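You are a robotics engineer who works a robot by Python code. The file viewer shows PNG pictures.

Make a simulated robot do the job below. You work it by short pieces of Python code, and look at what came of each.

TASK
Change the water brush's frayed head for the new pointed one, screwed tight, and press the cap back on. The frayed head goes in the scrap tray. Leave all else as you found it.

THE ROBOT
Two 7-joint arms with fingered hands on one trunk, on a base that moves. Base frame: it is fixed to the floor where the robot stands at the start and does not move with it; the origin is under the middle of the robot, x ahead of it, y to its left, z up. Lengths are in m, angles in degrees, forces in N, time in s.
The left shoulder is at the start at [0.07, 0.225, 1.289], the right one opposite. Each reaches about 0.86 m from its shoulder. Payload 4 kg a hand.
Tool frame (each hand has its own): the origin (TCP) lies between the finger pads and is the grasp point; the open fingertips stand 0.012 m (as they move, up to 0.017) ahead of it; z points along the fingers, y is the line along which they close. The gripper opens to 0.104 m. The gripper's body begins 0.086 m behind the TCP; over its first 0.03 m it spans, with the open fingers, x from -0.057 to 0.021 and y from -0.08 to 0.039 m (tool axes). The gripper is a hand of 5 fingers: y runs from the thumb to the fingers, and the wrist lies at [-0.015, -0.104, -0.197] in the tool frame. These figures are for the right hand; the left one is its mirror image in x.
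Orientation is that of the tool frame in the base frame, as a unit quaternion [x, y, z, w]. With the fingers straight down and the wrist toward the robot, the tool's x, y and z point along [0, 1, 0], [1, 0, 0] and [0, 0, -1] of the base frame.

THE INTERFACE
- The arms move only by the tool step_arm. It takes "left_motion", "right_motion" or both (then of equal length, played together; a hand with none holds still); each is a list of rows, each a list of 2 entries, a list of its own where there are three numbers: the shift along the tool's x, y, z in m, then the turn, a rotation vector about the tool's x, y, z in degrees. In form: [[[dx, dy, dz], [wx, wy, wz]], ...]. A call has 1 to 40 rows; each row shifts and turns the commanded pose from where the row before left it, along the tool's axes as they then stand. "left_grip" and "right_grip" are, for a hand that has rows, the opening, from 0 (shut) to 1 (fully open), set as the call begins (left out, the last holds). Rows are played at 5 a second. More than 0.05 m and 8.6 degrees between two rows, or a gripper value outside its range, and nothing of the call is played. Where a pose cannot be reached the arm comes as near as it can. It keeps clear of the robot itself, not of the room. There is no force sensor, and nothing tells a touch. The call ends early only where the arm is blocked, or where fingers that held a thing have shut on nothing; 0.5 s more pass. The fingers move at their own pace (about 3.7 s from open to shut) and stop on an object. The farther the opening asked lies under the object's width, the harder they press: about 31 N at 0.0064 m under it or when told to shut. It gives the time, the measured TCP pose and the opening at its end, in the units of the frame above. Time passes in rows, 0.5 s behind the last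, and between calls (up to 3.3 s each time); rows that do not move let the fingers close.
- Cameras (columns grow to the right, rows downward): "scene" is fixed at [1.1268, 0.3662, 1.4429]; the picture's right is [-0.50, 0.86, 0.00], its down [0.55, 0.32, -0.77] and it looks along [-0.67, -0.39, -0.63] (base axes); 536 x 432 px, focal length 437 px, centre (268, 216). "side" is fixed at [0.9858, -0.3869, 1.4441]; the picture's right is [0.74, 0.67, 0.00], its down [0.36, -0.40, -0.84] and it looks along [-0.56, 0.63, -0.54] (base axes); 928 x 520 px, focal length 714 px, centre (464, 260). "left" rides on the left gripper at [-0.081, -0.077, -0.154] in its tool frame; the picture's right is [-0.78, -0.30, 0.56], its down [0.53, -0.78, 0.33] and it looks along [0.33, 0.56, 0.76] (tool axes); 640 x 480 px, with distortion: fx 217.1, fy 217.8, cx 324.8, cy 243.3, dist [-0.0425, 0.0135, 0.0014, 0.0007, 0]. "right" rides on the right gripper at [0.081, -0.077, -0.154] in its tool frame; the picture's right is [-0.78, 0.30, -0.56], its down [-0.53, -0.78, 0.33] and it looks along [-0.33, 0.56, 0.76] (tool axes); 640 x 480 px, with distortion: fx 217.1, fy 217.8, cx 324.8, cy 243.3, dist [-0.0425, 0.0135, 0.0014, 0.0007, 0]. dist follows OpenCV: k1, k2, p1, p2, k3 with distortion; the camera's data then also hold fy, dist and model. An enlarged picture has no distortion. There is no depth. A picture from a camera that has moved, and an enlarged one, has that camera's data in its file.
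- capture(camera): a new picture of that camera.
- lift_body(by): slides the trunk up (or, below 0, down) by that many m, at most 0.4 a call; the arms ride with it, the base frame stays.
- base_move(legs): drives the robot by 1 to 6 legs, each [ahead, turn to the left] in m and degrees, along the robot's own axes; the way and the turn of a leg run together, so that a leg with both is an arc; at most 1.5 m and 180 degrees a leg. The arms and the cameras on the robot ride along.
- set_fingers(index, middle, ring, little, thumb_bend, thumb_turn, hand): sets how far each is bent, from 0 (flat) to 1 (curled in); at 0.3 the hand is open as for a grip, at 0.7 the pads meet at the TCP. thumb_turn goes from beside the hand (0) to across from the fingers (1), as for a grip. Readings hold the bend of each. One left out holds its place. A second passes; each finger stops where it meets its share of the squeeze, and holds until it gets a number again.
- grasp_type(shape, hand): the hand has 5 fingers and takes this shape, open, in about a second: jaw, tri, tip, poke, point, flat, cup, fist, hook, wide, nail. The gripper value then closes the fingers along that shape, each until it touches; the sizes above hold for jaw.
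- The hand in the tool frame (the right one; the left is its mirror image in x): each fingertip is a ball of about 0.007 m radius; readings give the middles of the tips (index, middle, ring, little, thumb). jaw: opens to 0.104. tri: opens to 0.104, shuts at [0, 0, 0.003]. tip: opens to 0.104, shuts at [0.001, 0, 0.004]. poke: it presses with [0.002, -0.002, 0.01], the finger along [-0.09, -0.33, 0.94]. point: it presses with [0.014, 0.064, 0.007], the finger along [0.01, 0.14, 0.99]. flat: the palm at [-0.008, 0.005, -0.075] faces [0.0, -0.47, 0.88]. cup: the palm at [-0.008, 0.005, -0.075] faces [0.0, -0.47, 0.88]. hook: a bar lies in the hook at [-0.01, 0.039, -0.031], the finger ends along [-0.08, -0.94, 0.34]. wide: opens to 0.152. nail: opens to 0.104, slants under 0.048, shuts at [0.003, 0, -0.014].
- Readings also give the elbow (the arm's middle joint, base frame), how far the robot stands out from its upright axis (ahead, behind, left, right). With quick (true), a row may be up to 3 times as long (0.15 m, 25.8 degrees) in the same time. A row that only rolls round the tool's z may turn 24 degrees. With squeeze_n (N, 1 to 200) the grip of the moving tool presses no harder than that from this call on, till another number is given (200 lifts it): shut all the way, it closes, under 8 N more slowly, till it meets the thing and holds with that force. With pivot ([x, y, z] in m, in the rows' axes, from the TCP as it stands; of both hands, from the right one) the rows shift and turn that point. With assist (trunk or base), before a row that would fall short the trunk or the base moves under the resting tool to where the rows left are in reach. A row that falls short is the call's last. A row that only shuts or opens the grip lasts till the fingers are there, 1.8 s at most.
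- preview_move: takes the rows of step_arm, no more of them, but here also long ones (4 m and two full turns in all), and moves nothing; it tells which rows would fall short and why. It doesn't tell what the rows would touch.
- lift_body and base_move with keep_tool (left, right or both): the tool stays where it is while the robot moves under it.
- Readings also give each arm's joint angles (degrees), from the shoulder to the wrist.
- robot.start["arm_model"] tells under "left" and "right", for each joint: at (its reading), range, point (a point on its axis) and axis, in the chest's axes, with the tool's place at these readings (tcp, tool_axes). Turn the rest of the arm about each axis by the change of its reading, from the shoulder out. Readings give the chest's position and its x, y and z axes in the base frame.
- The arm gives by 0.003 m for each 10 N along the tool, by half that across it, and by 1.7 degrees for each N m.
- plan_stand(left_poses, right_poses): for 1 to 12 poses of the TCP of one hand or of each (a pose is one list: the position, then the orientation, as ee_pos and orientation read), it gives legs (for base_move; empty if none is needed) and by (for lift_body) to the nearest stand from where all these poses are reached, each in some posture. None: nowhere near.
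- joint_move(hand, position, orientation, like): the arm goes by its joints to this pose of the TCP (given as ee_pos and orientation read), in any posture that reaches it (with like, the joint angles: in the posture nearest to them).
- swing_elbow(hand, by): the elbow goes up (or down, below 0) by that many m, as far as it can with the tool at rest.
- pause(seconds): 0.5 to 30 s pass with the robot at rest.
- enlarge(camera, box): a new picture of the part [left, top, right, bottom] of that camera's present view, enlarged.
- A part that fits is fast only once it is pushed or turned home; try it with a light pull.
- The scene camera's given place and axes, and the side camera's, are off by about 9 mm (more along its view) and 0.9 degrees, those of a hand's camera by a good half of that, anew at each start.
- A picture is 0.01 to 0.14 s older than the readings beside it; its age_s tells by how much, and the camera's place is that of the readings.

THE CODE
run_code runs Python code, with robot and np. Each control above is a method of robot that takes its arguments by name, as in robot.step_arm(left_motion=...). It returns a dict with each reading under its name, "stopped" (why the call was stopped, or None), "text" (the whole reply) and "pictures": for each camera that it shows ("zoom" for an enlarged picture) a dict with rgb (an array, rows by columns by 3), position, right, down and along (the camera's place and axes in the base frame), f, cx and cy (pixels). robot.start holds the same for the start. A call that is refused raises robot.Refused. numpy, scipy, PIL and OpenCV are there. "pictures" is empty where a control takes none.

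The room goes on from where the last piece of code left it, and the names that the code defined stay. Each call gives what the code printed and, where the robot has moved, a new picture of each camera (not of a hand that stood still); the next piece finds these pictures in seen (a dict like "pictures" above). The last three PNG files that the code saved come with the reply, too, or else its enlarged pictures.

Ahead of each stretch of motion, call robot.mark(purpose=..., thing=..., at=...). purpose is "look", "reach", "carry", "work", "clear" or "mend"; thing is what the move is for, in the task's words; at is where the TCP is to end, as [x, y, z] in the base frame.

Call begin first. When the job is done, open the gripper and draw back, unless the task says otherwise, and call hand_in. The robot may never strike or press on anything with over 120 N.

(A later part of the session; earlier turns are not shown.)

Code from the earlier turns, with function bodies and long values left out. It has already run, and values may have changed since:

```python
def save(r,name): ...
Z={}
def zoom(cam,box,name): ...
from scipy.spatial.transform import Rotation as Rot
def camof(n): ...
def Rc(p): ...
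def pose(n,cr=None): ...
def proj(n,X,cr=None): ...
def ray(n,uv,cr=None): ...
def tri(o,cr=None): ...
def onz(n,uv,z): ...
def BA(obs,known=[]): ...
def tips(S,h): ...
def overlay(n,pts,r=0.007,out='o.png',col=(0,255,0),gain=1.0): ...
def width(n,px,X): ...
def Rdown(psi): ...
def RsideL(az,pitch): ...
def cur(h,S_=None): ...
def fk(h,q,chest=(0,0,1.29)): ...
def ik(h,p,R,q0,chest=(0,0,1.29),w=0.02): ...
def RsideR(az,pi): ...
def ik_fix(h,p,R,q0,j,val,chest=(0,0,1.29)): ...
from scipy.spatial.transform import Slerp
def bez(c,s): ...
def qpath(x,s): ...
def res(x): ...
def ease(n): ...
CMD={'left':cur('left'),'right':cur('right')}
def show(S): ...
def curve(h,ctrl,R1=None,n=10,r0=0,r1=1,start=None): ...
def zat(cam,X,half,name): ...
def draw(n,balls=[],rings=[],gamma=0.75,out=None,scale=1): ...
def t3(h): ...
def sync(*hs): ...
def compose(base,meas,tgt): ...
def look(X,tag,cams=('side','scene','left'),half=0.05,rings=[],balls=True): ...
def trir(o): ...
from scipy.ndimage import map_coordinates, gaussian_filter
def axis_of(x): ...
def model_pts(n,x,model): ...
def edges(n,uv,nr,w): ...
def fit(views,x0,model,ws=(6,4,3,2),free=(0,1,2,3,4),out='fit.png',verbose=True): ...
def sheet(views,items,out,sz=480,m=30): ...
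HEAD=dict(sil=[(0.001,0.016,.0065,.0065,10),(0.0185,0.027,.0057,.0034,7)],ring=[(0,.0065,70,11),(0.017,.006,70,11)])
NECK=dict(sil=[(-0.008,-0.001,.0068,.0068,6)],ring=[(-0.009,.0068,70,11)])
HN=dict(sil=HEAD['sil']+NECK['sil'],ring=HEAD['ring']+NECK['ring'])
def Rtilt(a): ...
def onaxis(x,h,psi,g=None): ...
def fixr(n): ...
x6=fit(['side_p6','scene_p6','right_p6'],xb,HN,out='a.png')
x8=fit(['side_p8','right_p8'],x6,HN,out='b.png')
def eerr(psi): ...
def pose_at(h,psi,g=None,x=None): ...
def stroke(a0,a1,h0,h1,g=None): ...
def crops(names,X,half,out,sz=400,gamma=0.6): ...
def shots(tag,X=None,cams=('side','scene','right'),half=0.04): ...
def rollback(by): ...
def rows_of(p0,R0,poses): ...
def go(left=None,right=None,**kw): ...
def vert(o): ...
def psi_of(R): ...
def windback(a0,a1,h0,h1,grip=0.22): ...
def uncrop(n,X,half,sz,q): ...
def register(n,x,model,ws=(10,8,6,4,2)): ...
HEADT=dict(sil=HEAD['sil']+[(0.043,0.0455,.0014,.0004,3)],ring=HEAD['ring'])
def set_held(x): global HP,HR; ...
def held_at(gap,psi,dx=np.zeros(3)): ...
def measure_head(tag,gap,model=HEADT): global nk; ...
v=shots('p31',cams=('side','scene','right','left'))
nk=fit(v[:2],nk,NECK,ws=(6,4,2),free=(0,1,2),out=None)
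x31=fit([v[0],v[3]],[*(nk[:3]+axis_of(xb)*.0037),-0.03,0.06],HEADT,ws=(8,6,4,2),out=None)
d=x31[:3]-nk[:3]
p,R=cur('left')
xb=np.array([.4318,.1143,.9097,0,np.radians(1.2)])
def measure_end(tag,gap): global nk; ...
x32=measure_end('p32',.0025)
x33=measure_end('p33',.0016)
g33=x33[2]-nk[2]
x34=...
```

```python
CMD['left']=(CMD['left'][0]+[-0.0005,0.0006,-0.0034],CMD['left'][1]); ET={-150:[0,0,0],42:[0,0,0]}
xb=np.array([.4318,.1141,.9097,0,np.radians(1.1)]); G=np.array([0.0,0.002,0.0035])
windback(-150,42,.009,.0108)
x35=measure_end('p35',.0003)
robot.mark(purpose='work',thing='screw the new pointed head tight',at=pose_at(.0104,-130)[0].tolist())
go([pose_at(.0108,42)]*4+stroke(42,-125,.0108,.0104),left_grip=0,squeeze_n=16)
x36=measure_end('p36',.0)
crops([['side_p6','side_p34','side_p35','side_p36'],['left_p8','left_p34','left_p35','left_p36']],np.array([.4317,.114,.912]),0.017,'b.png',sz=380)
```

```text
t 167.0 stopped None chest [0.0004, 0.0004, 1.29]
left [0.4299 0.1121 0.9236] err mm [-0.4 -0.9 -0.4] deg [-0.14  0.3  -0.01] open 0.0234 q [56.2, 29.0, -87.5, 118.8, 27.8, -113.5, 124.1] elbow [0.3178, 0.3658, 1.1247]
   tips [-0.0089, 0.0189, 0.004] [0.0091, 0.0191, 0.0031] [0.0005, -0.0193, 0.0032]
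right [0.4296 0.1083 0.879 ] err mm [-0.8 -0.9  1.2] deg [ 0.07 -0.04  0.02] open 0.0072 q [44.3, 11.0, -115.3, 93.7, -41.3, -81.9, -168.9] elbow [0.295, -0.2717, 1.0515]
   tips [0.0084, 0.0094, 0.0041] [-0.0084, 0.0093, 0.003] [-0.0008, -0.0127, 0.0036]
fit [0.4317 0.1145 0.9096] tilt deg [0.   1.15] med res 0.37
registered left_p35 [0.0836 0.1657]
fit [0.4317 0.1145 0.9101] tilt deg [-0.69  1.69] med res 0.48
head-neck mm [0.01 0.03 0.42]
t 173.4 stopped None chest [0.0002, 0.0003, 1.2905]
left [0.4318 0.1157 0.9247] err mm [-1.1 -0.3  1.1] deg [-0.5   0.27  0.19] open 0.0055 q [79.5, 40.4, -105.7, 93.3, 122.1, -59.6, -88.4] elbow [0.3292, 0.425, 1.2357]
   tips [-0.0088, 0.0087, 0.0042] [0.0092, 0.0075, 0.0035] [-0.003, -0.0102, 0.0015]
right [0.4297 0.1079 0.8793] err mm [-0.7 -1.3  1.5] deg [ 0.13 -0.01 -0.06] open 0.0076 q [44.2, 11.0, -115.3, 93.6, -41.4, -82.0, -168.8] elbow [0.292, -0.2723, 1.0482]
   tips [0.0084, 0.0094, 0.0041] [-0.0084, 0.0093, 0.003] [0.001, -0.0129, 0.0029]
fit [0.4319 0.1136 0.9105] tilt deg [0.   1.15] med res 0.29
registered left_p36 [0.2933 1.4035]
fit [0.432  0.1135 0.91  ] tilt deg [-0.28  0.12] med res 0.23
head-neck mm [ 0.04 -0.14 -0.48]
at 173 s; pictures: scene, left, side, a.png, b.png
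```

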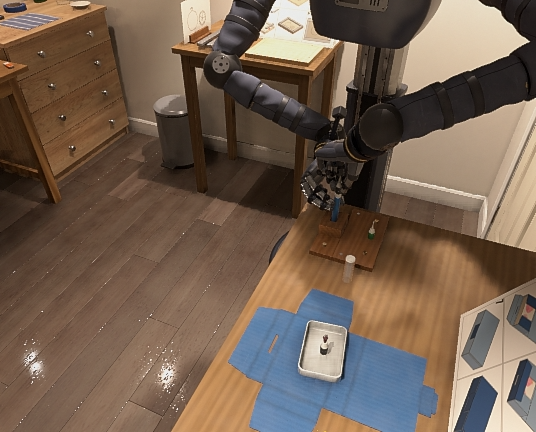

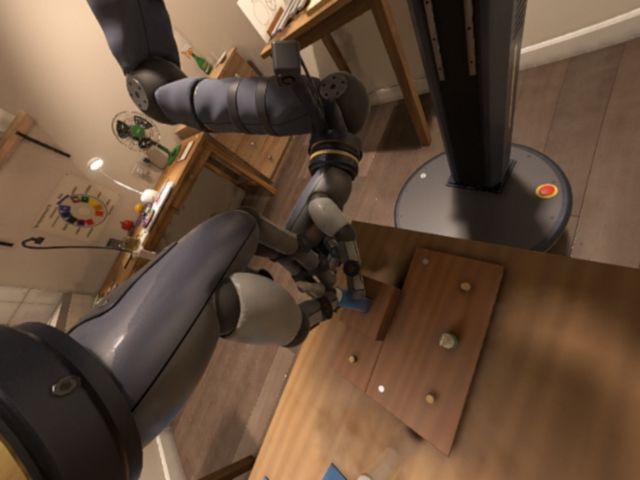

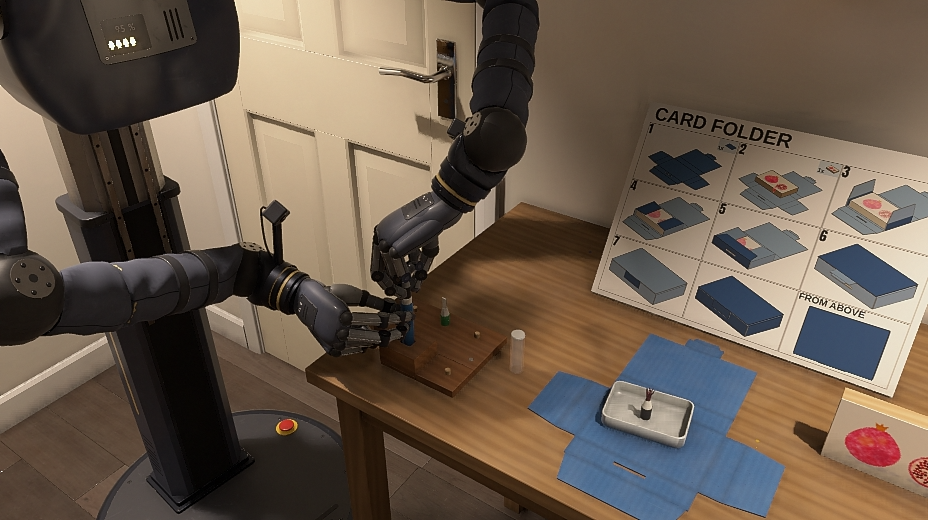

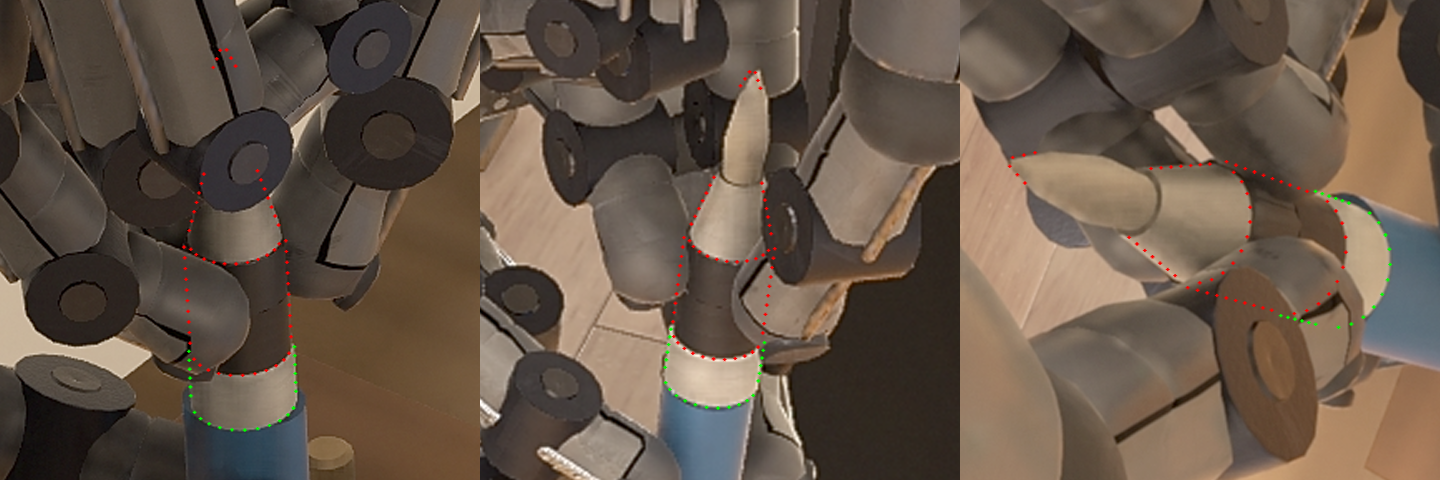

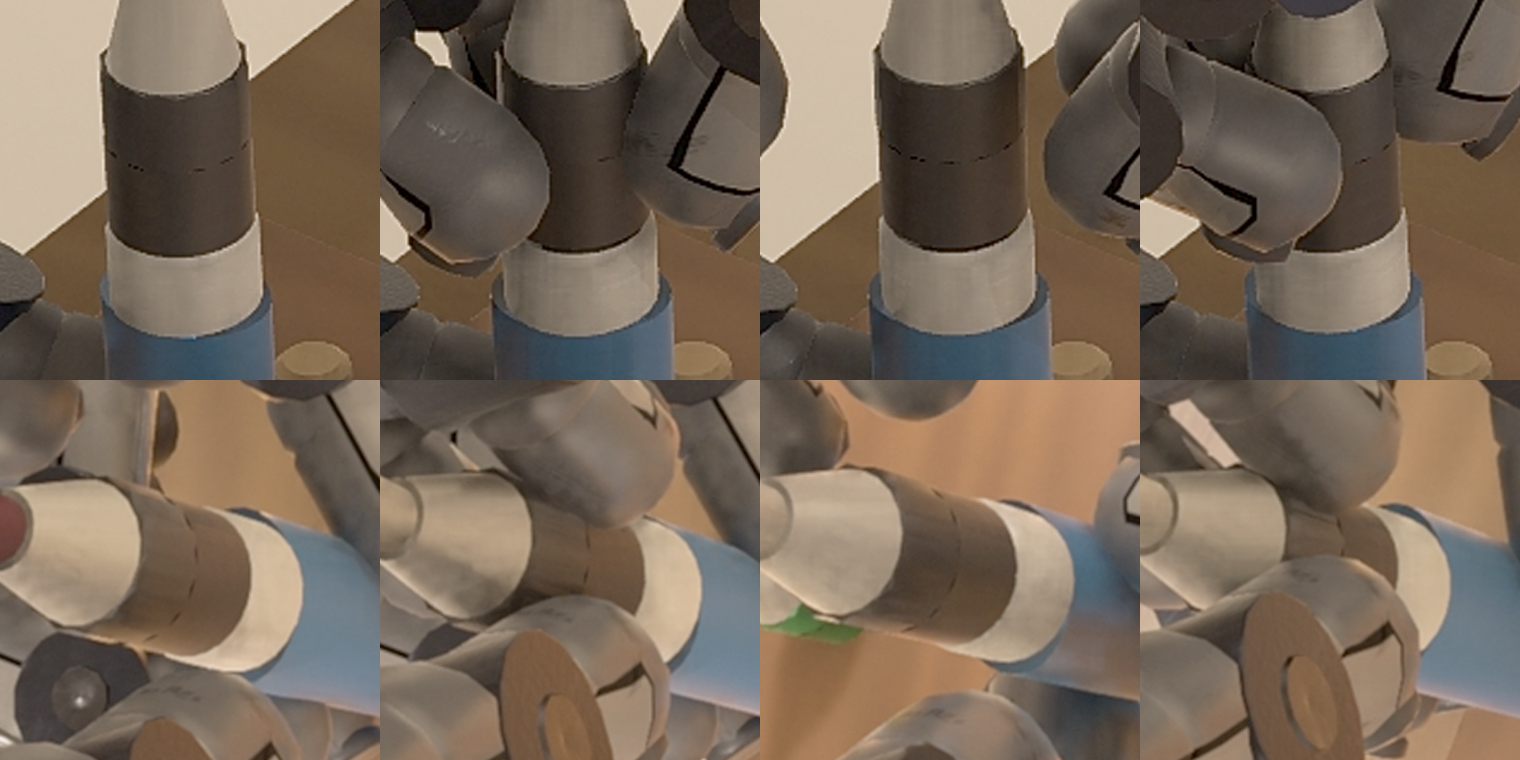

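```python
def ring_h(n,x,h0,r,a0,a1,w=0.0008):
    t,R=pose(n); a=axis_of(x); o=x[:3]; v_=t-o; v_-=a*(v_@a); v_/=np.linalg.norm(v_); s=np.cross(a,v_)
    hs=h0+np.linspace(-w,w,81); th=np.radians(np.linspace(a0,a1,40))
    P_=o+a*hs[:,None,None]+r*(np.cos(th)[None,:,None]*v_+np.sin(th)[None,:,None]*s); uv=proj(n,P_)-0.5
    pr=map_coordinates(np.array(Z[n]['rgb'],float)[...,0],[uv[...,1],uv[...,0]],order=3).mean(1)
    g=np.abs(np.gradient(pr)); g=np.maximum(g-0.5*g.max(),0); return (g*hs).sum()/g.sum()
def seat(n,x,gap=0,rng_=(5,40)):
    return round(1000*(ring_h(n,x,.017,.006,*rng_)-ring_h(n,x,-.009-gap,.0069,*rng_)),3)
xo=x6.copy()
print('old tight',seat('side_p6',xo),seat('side_p4',xo),seat('side_p8',np.r_[x8[:3],xo[3:]]),'scene',seat('scene_p6',xo,0,(-40,10)))
print('p34',seat('side_p34',np.r_[x34[:3],xb[3:]],.0005),'p35',seat('side_p35',np.r_[x35[:3],xb[3:]],.0005),'p33',seat('side_p33',np.r_[x33[:3],xb[3:]],.0015),'p32',seat('side_p32',x32,.0026))
x36b=fit(['side_p36','scene_p36'],x36,HN,ws=(4,2),free=(0,1,2),out=None)
print('p36',seat('side_p36',x36),seat('side_p36',np.r_[x36[:3],xo[3:]]),'scene',seat('scene_p36',np.r_[x36b[:3],xo[3:]],0,(-40,10)))
```

```text
old tight 25.508 25.524 25.45 scene 25.418
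p34 26.357 p35 26.444 p33 27.234 p32 28.314
fit [0.4318 0.1136 0.9101] tilt deg [-0.28  0.12] med res 0.37
p36 25.556 25.454 scene 25.319
at 173 s; pictures: none, as the robot has not moved
```

```python
robot.mark(purpose='work',thing='screw the new pointed head tight',at=pose_at(.009,-165)[0].tolist())
go(stroke(-125,-165,.0104,.0088),left_grip=0,squeeze_n=20)
x37=measure_end('p37',.0)
x37b=fit(['side_p37','scene_p37'],x37,HN,ws=(4,2),free=(0,1,2),out=None)
for rg_ in ((5,40),(-20,20)):
    print(rg_,'old',seat('side_p6',xo,0,rg_),'p36',seat('side_p36',x36,0,rg_),'p37',seat('side_p37',x37,0,rg_),seat('side_p37',np.r_[x37[:3],xo[3:]],0,rg_))
crops([['side_p6','side_p35','side_p36','side_p37'],['scene_p6','scene_p35','scene_p36','scene_p37']],np.array([.4317,.114,.912]),0.02,'b.png',sz=380)
```

```text
t 175.2 stopped None chest [-0.0002, 0.0004, 1.2882]
left [0.431  0.1152 0.9227] err mm [-2.7  0.3  0.7] deg [-0.27  0.47 -0.05] open 0.0041 q [80.7, 27.9, -106.5, 82.7, 120.4, -82.5, -117.8] elbow [0.3684, 0.3619, 1.2331]
   tips [-0.009, 0.0094, 0.0037] [0.0101, 0.0059, 0.0037] [-0.0043, -0.0086, 0.0017]
right [0.4279 0.1073 0.8788] err mm [-2.5 -1.9  1. ] deg [ 0.05 -0.05 -0.12] open 0.0081 q [44.2, 11.0, -115.2, 93.8, -41.3, -82.1, -168.9] elbow [0.2918, -0.2697, 1.0515]
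   tips [0.009, 0.0086, 0.0041] [-0.0084, 0.0093, 0.003] [-0.0006, -0.0136, 0.0029]
fit [0.4308 0.1141 0.9097] tilt deg [0.   1.15] med res 0.35
registered left_p37 [-0.63   0.266]
fit [0.4309 0.114  0.9093] tilt deg [-1.21  0.58] med res 0.24
head-neck mm [ 0.05 -0.14 -0.37]
fit [0.4307 0.1142 0.9093] tilt deg [-1.21  0.58] med res 0.41
(5, 40) old 25.508 p36 25.556 p37 25.38 25.61
(-20, 20) old 25.538 p36 25.588 p37 25.427 25.569
at 175 s; pictures: scene, left, side, a.png, b.png
```

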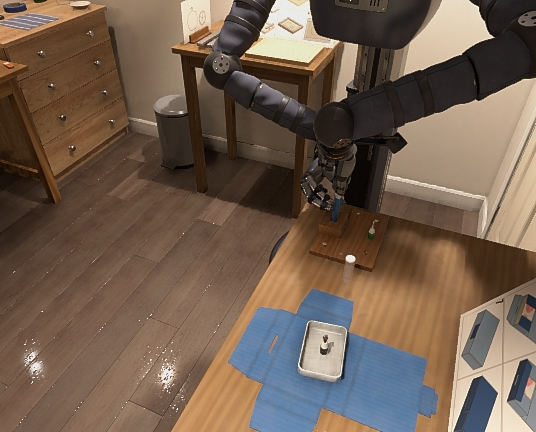

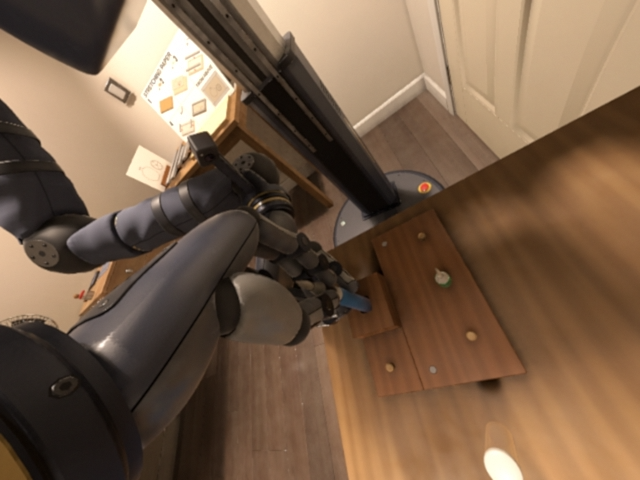

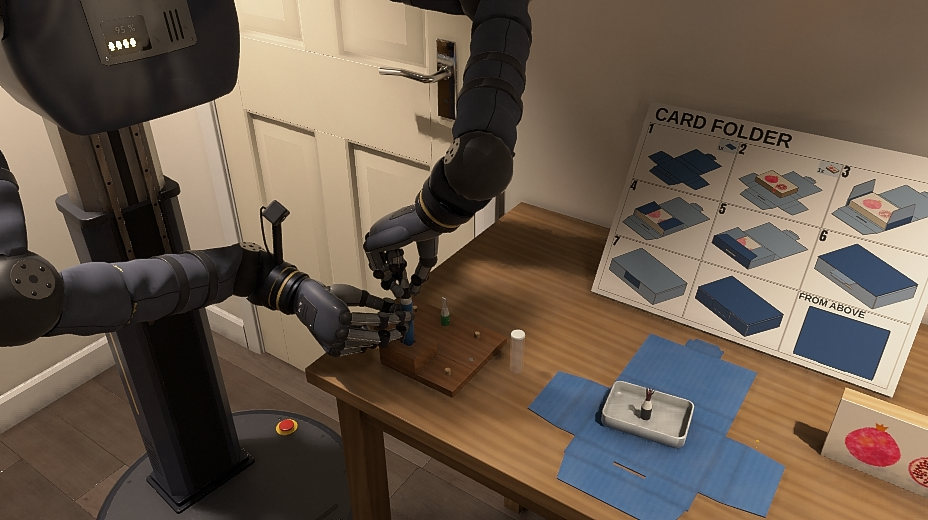

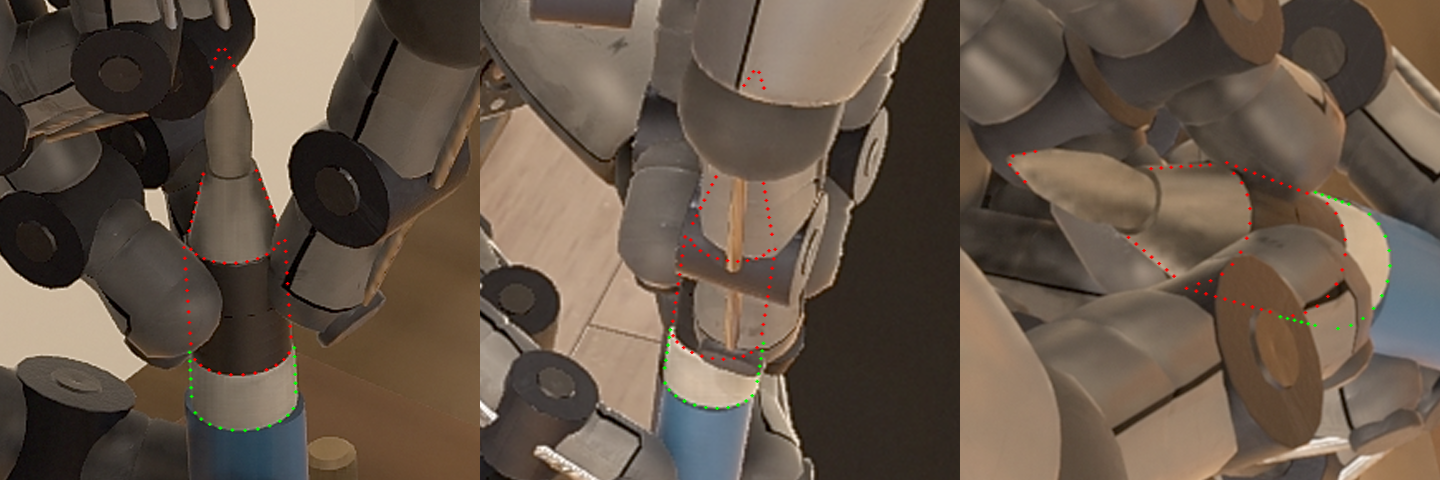

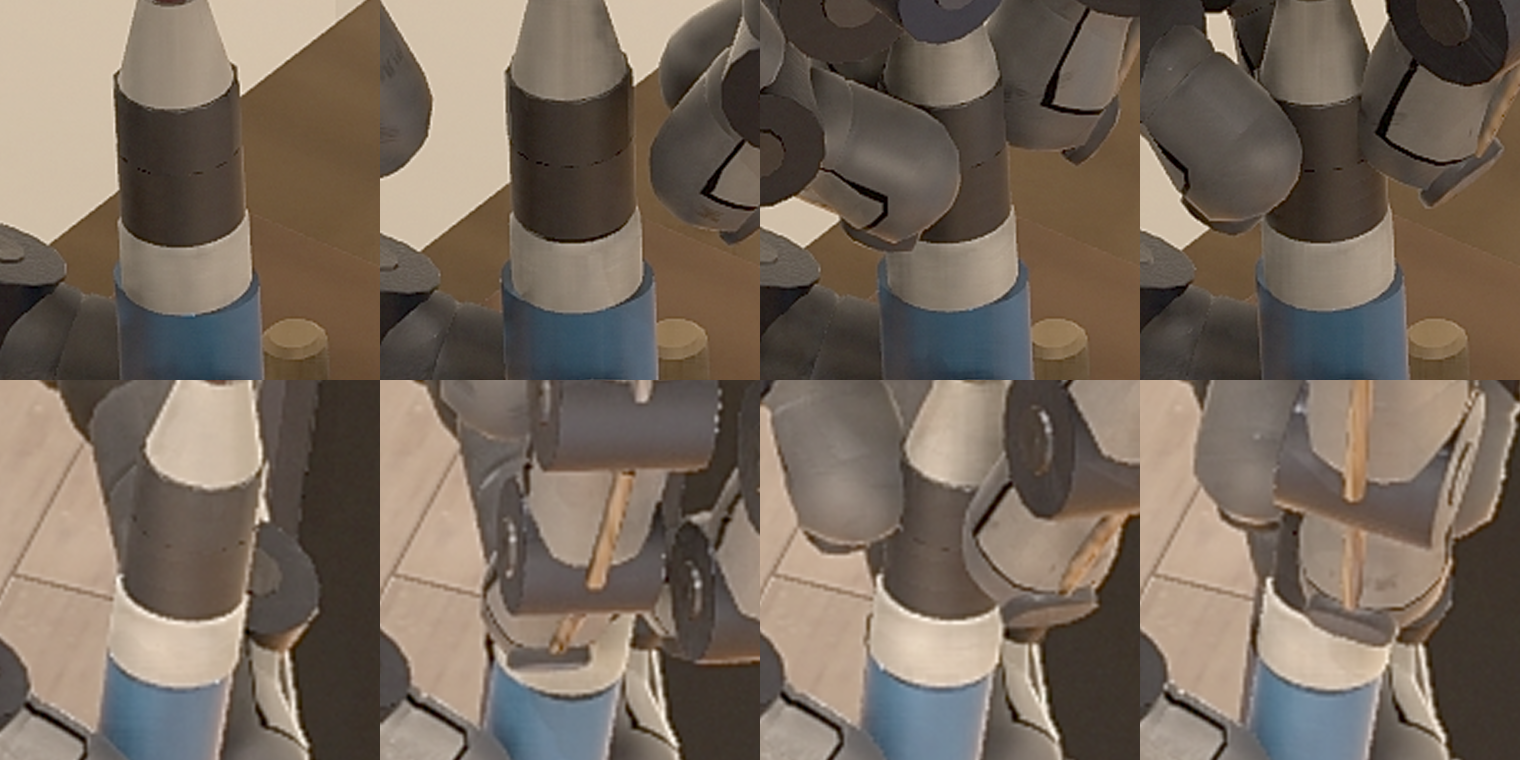

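```python
CAP=dict(sil=[(0.004,0.058,.0092,.0092,16)],ring=[(0.0611,.0090,180,25)])
vv=shots('p38',[.5504,.198,.83],cams=('side','scene'))
xc=fit(vv,[.5504,.198,.8005,0,0],CAP,ws=(8,6,4,2),free=(0,1,2),out='c.png')
robot.mark(purpose='clear',thing='new pointed head, now tight',at=pose_at(.062,-160)[0].tolist())
go([CMD['left']]*3+[pose_at(h,a) for h,a in ((.015,-165),(.028,-163),(.045,-158),(.062,-151))],left_grip=0.31)
pC,RC=onaxis(xc,0.037,20,g=np.array([0.0003,0.0003,0.0035]))
p0=CMD['left'][0]; ctrl=[p0,p0+[0,0,0.04],pC+[0,0,0.19],pC+[0,0,0.05]]
n=21; ps=[]
for i in range(1,n+1):
    s=i/n; ps.append((bez(ctrl,s),Slerp([0,1],Rot.concatenate([Rtilt(axis_of(xb)),Rot.identity()]))(s)*Rdown(-151+165*s)))
ps+=[(pC+[0,0,dz],Rdown(a)) for dz,a in ((.036,18),(.023,20),(.012,20),(.004,20),(0,20))]
robot.mark(purpose='reach',thing='cap',at=pC.tolist())
go(ps)
look([*xc[:2],0.84],'p39',cams=('side','left'),half=0.045)
p,R=cur('left'); print('cap in tool',R.inv().apply(xc[:3]+[0,0,.037]-p))
```

```text
fit [0.5509 0.197  0.8008] tilt deg [0. 0.] med res 0.25
t 177.9 stopped None chest [0.0, 0.0003, 1.2877]
left [0.4341 0.1163 0.9751] err mm [ 0.6 -0.  -0.1] deg [-0.12  0.19  0.07] open 0.0343 q [85.8, 34.4, -104.7, 89.9, 125.0, -78.5, -104.5] elbow [0.3526, 0.3954, 1.2636]
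   tips [-0.0092, 0.0229, 0.0041] [0.009, 0.0233, 0.0032] [0.0002, -0.0236, 0.0022]
right [0.4284 0.1078 0.879 ] err mm [-2.  -1.4  1.2] deg [-0.12 -0.04  0.07] open 0.0081 q [44.4, 11.0, -115.2, 93.9, -41.2, -81.9, -169.0] elbow [0.2925, -0.2702, 1.0474]
   tips [0.009, 0.0109, 0.0043] [-0.0084, 0.0093, 0.003] [-0.0007, -0.0128, 0.0031]
t 183.4 stopped None chest [0.0001, 0.0001, 1.2899]
left [0.5491 0.1965 0.8399] err mm [-1.6 -0.1 -1.4] deg [0.13 0.19 0.04] open 0.0343 q [70.4, 38.1, -109.6, 96.4, 27.6, -65.7, 105.5] elbow [0.3243, 0.4131, 1.1909]
   tips [-0.0092, 0.0229, 0.0041] [0.009, 0.0233, 0.0032] [0.0002, -0.0236, 0.0022]
right [0.4301 0.108  0.8782] err mm [-0.3 -1.2  0.4] deg [-0.12 -0.04  0.07] open 0.0085 q [44.3, 11.0, -115.3, 93.6, -41.3, -81.8, -168.8] elbow [0.2903, -0.2664, 1.0464]
   tips [0.009, 0.0109, 0.0043] [-0.0095, 0.009, 0.0035] [-0.0007, -0.0128, 0.0031]
cap in tool [-0.0002  0.0018  0.0021]
at 183 s; pictures: scene, left, side, c.png, side_p39.png, left_p39.png
```

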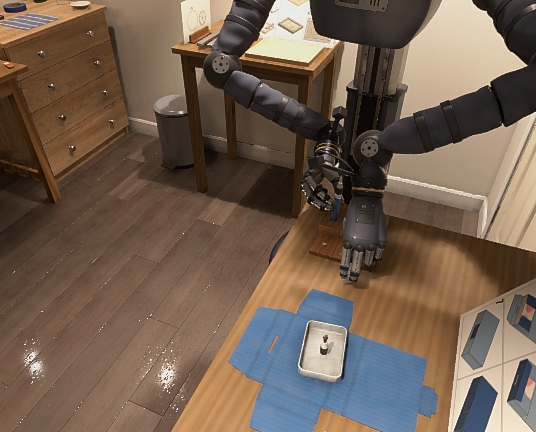

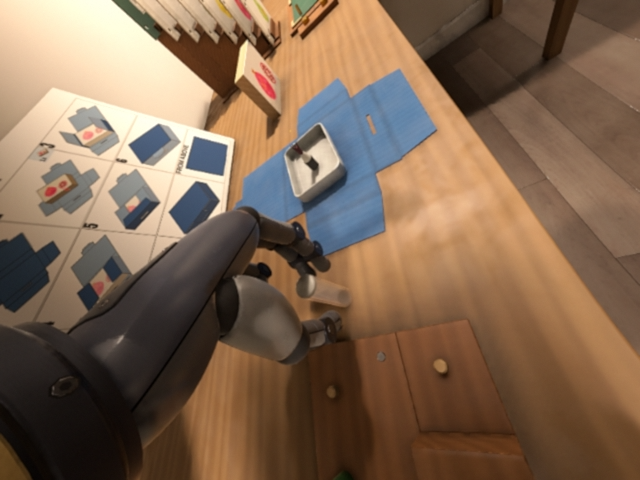

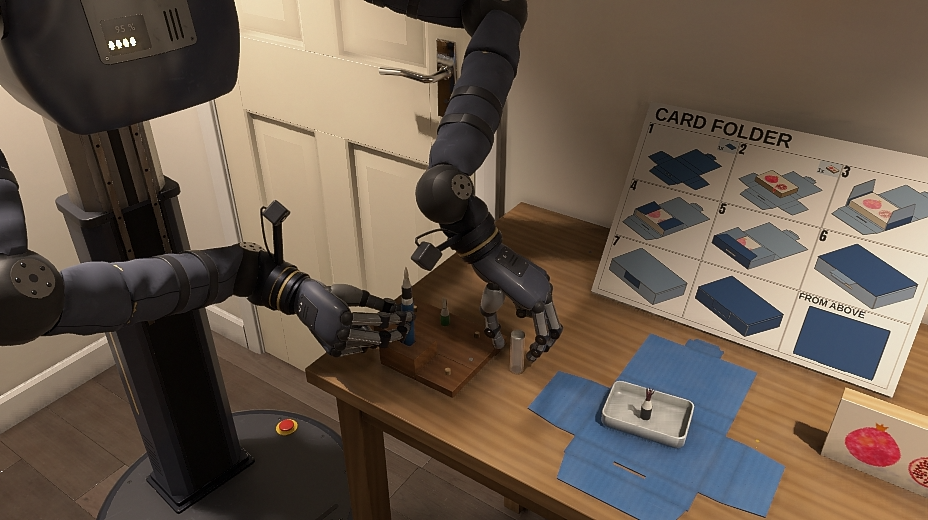

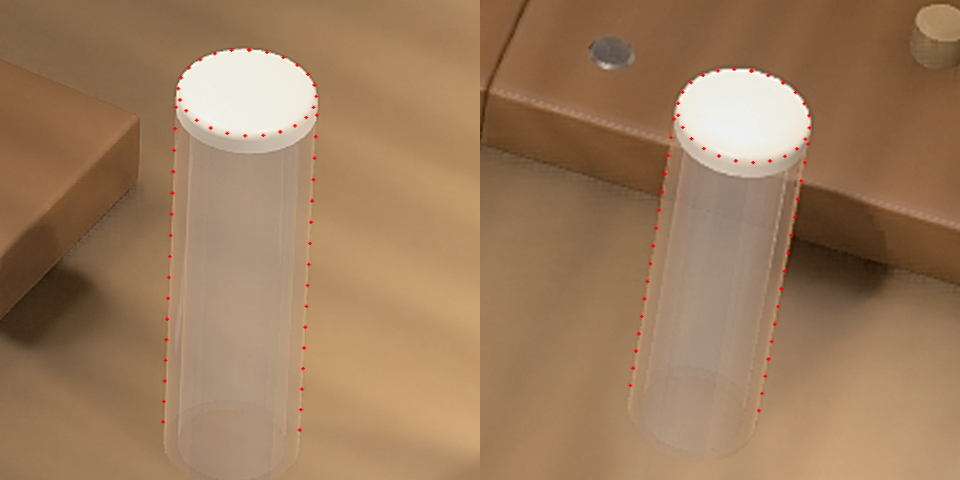

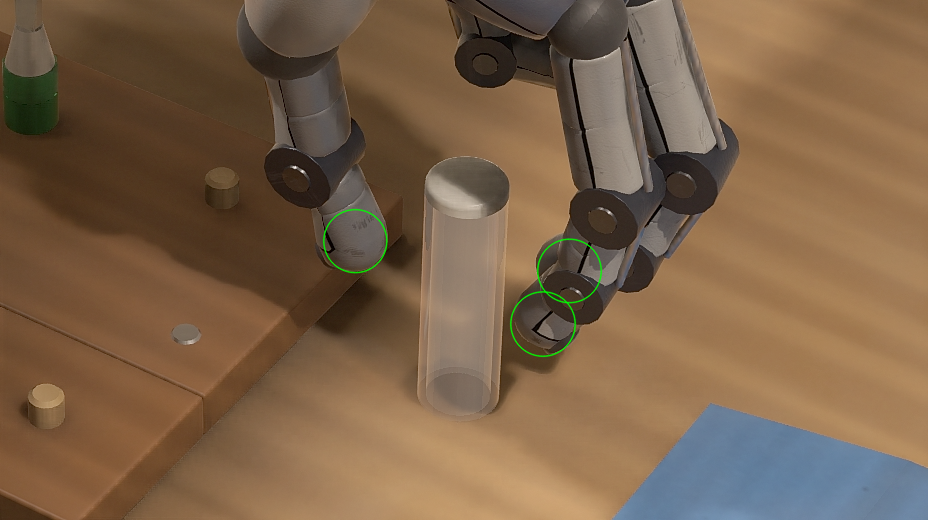

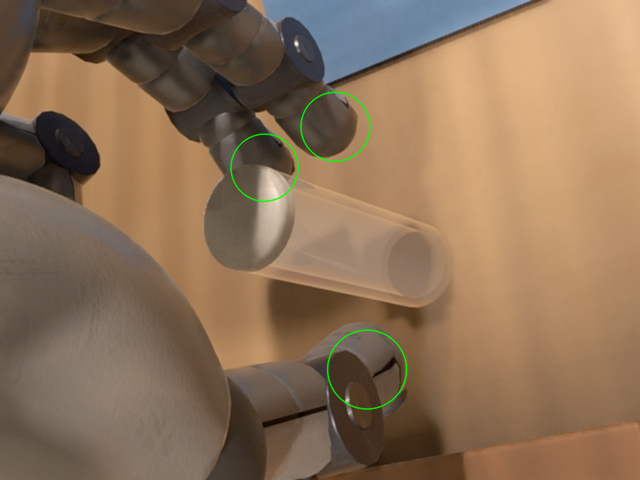

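```python
v=shots('p40')
nk=fit(v[:2],nk,NECK,ws=(8,6,4,2),free=(0,1,2),out=None)
HNT=dict(sil=HEADT['sil']+NECK['sil'],ring=HEAD['ring']+[(-0.0086,.0069,70,11)]); HN2=dict(sil=HN['sil'],ring=HNT['ring'])
x40=np.r_[nk[:3],xb[3:]]; x40=fit(v[:1],x40,HNT,ws=(6,4,2),free=(0,2),out=None)
register(v[2],x40,NECK)
x40=fit([v[0],v[2]],x40,HNT,ws=(8,6,4,2),out=None); sheet(v,[(x40,HNT)],'a.png')
xo=fit(['side_p6','right_p6'],x6,HN2,ws=(4,2),out=None)
for rg_ in ((-40,40),(-20,20)):
    print(rg_,'old',seat('side_p6',xo,0,rg_),seat('right_p6',xo,0,rg_),'new',seat('side_p40',x40,0,rg_),seat('right_p40',x40,0,rg_))
for n,x in (('side_p6',xo),('side_p40',x40),('right_p6',xo),('right_p40',x40)):
    print(n,[round(1000*ring_h(n,x,h,r,-30,30),3) for h,r in ((.017,.006),(0,.0065),(-.0086,.0069))])
crops([['side_p6','right_p6'],['side_p40','right_p40']],np.array([.4317,.114,.912]),0.017,'b.png',sz=450)
```

```text
fit [0.4325 0.1145 0.9097] tilt deg [0.   1.15] med res 0.35
fit [0.4324 0.1145 0.9092] tilt deg [0.  1.1] med res 0.31
registered right_p40 [0.6772 0.3037]
fit [0.4323 0.1144 0.909 ] tilt deg [0.05 1.35] med res 0.48
fit [0.4311 0.1134 0.9093] tilt deg [-0.44  0.7 ] med res 0.27
(-40, 40) old 25.513 25.533 new 25.461 25.442
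(-20, 20) old 25.529 25.526 new 25.473 25.449
side_p6 [np.float64(16.979), np.float64(-0.158), np.float64(-8.542)]
side_p40 [np.float64(17.113), np.float64(0.041), np.float64(-8.351)]
right_p6 [np.float64(17.039), np.float64(-0.038), np.float64(-8.492)]
right_p40 [np.float64(16.868), np.float64(-0.153), np.float64(-8.574)]
at 183 s; pictures: a.png, b.png
```

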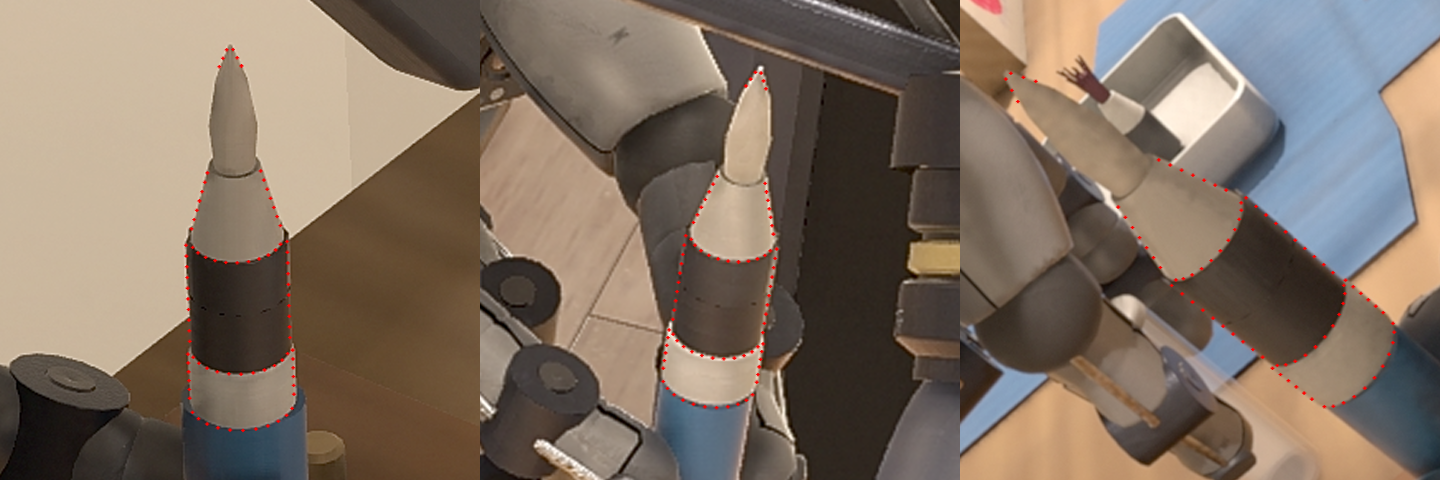

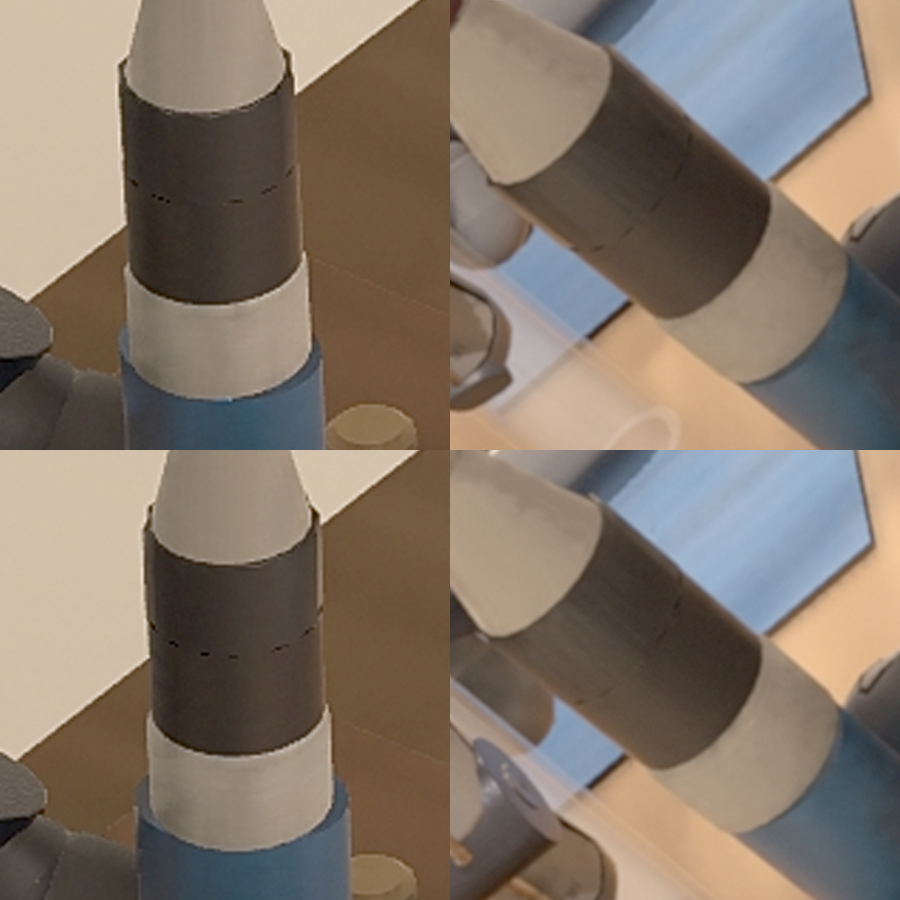

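```python
p0,R0=CMD['left']; p1=p0+R0.apply([0,0.0008,0])
go([(p1,R0)]*7,left_grip=0,squeeze_n=6)
look([*xc[:2],0.84],'p41',cams=('side','left'),half=0.045,balls=False)
```

```text
t 186.0 stopped None chest [0.0001, 0.0, 1.2899]
left [0.549  0.1964 0.8401] err mm [-2.4 -0.5 -1.2] deg [0.13 0.19 0.04] open 0.0109 q [70.4, 38.1, -109.6, 96.5, 27.6, -65.7, 105.5] elbow [0.3243, 0.4131, 1.1909]
   tips [-0.0097, 0.0105, 0.0039] [0.0086, 0.0107, 0.0039] [-0.0005, -0.0146, 0.0036]
right [0.4301 0.108  0.8782] err mm [-0.3 -1.2  0.4] deg [-0.12 -0.04  0.07] open 0.0085 q [44.3, 10.9, -115.3, 93.6, -41.3, -81.8, -168.8] elbow [0.2903, -0.2664, 1.0464]
   tips [0.009, 0.0109, 0.0043] [-0.0095, 0.009, 0.0035] [-0.0007, -0.0128, 0.0031]
at 186 s; pictures: scene, left, side, side_p41.png, left_p41.png
```

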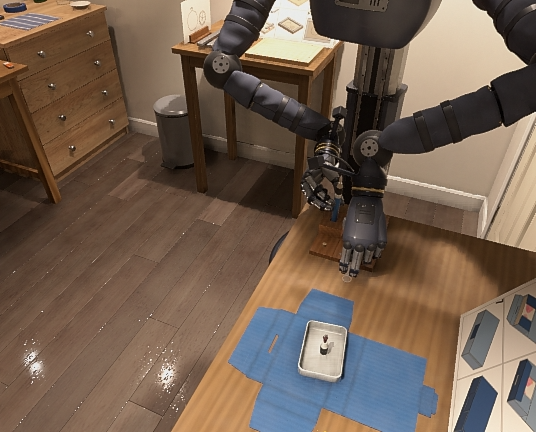

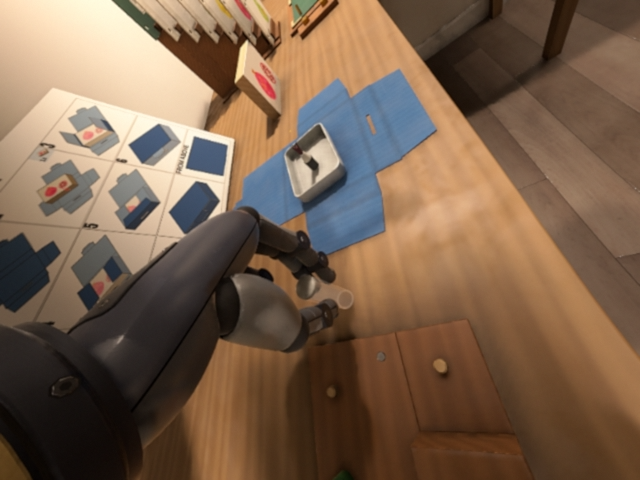

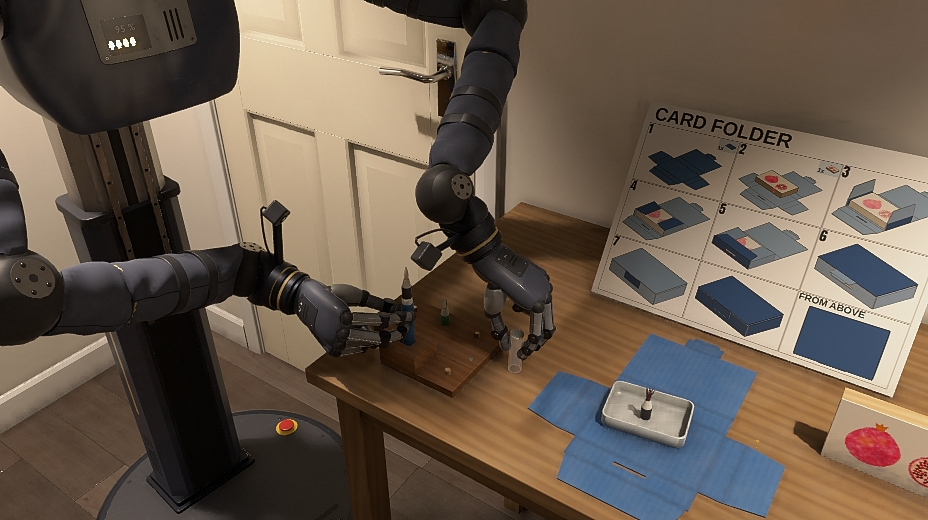

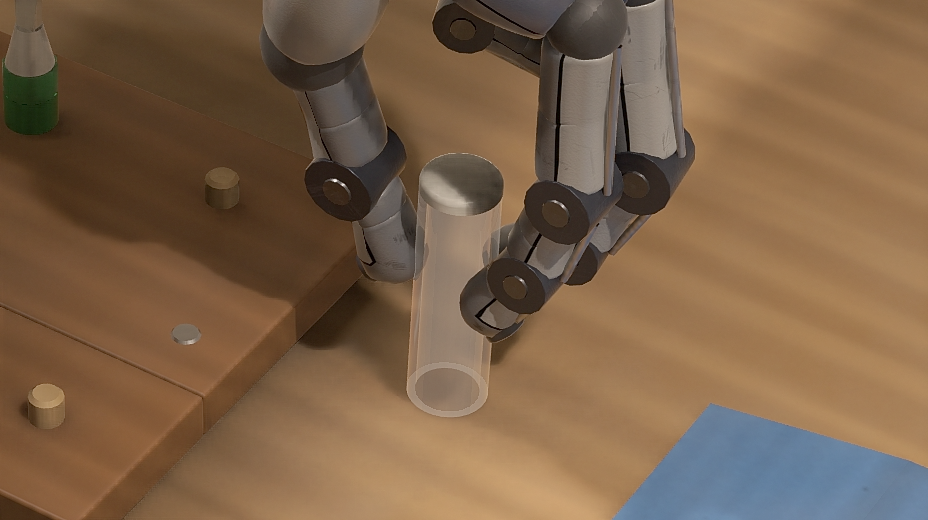

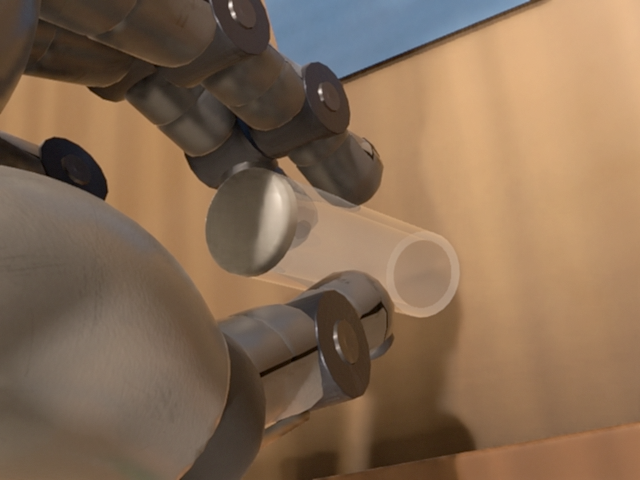

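```python
xb=x40.copy()
pE,RE=onaxis(xb,0.0464+0.008+0.036,15,g=np.array([-0.0005,-0.0005,0.0035]))
p0=CMD['left'][0]
ps=curve('left',[p0+[0,0,0.12],p0+[0,0,0.22],pE+[0,0,0.03],pE],RE,18)
print(np.array([p for p,_ in ps]).round(3)[::2])
robot.mark(purpose='carry',thing='cap, back onto the water brush',at=(pE-[0,0,0.055]).tolist())
go(ps,left_grip=0,squeeze_n=15)
v=shots('p42',[.432,.115,.965],cams=('side','scene','right','left'),half=0.062)
for n in (v[0],v[2],v[3]): draw(n,scale=1.5)
```

```text
[[0.551 0.197 0.857]
 [0.551 0.196 0.897]
 [0.546 0.194 0.942]
 [0.535 0.186 0.983]
 [0.514 0.172 1.012]
 [0.487 0.154 1.025]
 [0.46  0.136 1.025]
 [0.441 0.123 1.016]
 [0.433 0.118 1.007]]
t 190.1 stopped None chest [-0.0, -0.0004, 1.2894]
left [0.4313 0.1179 1.003 ] err mm [-1.4  0.6  0.2] deg [ 0.05  0.51 -0.05] open 0.0098 q [85.4, 38.3, -104.5, 132.2, 41.6, -92.7, 113.4] elbow [0.3393, 0.4159, 1.2596]
   tips [-0.0096, 0.0103, 0.0035] [0.0106, 0.0099, 0.0039] [-0.0004, -0.0133, 0.0037]
right [0.43  0.108 0.878] err mm [-0.4 -1.2  0.2] deg [-0.12 -0.04  0.07] open 0.0086 q [44.4, 11.0, -115.2, 93.9, -41.2, -81.9, -169.0] elbow [0.2932, -0.2729, 1.0479]
   tips [0.009, 0.0109, 0.0043] [-0.0105, 0.0098, 0.003] [-0.0007, -0.0128, 0.0031]
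at 190 s; pictures: scene, left, side, side_p42.png, right_p42.png, left_p42.png
```

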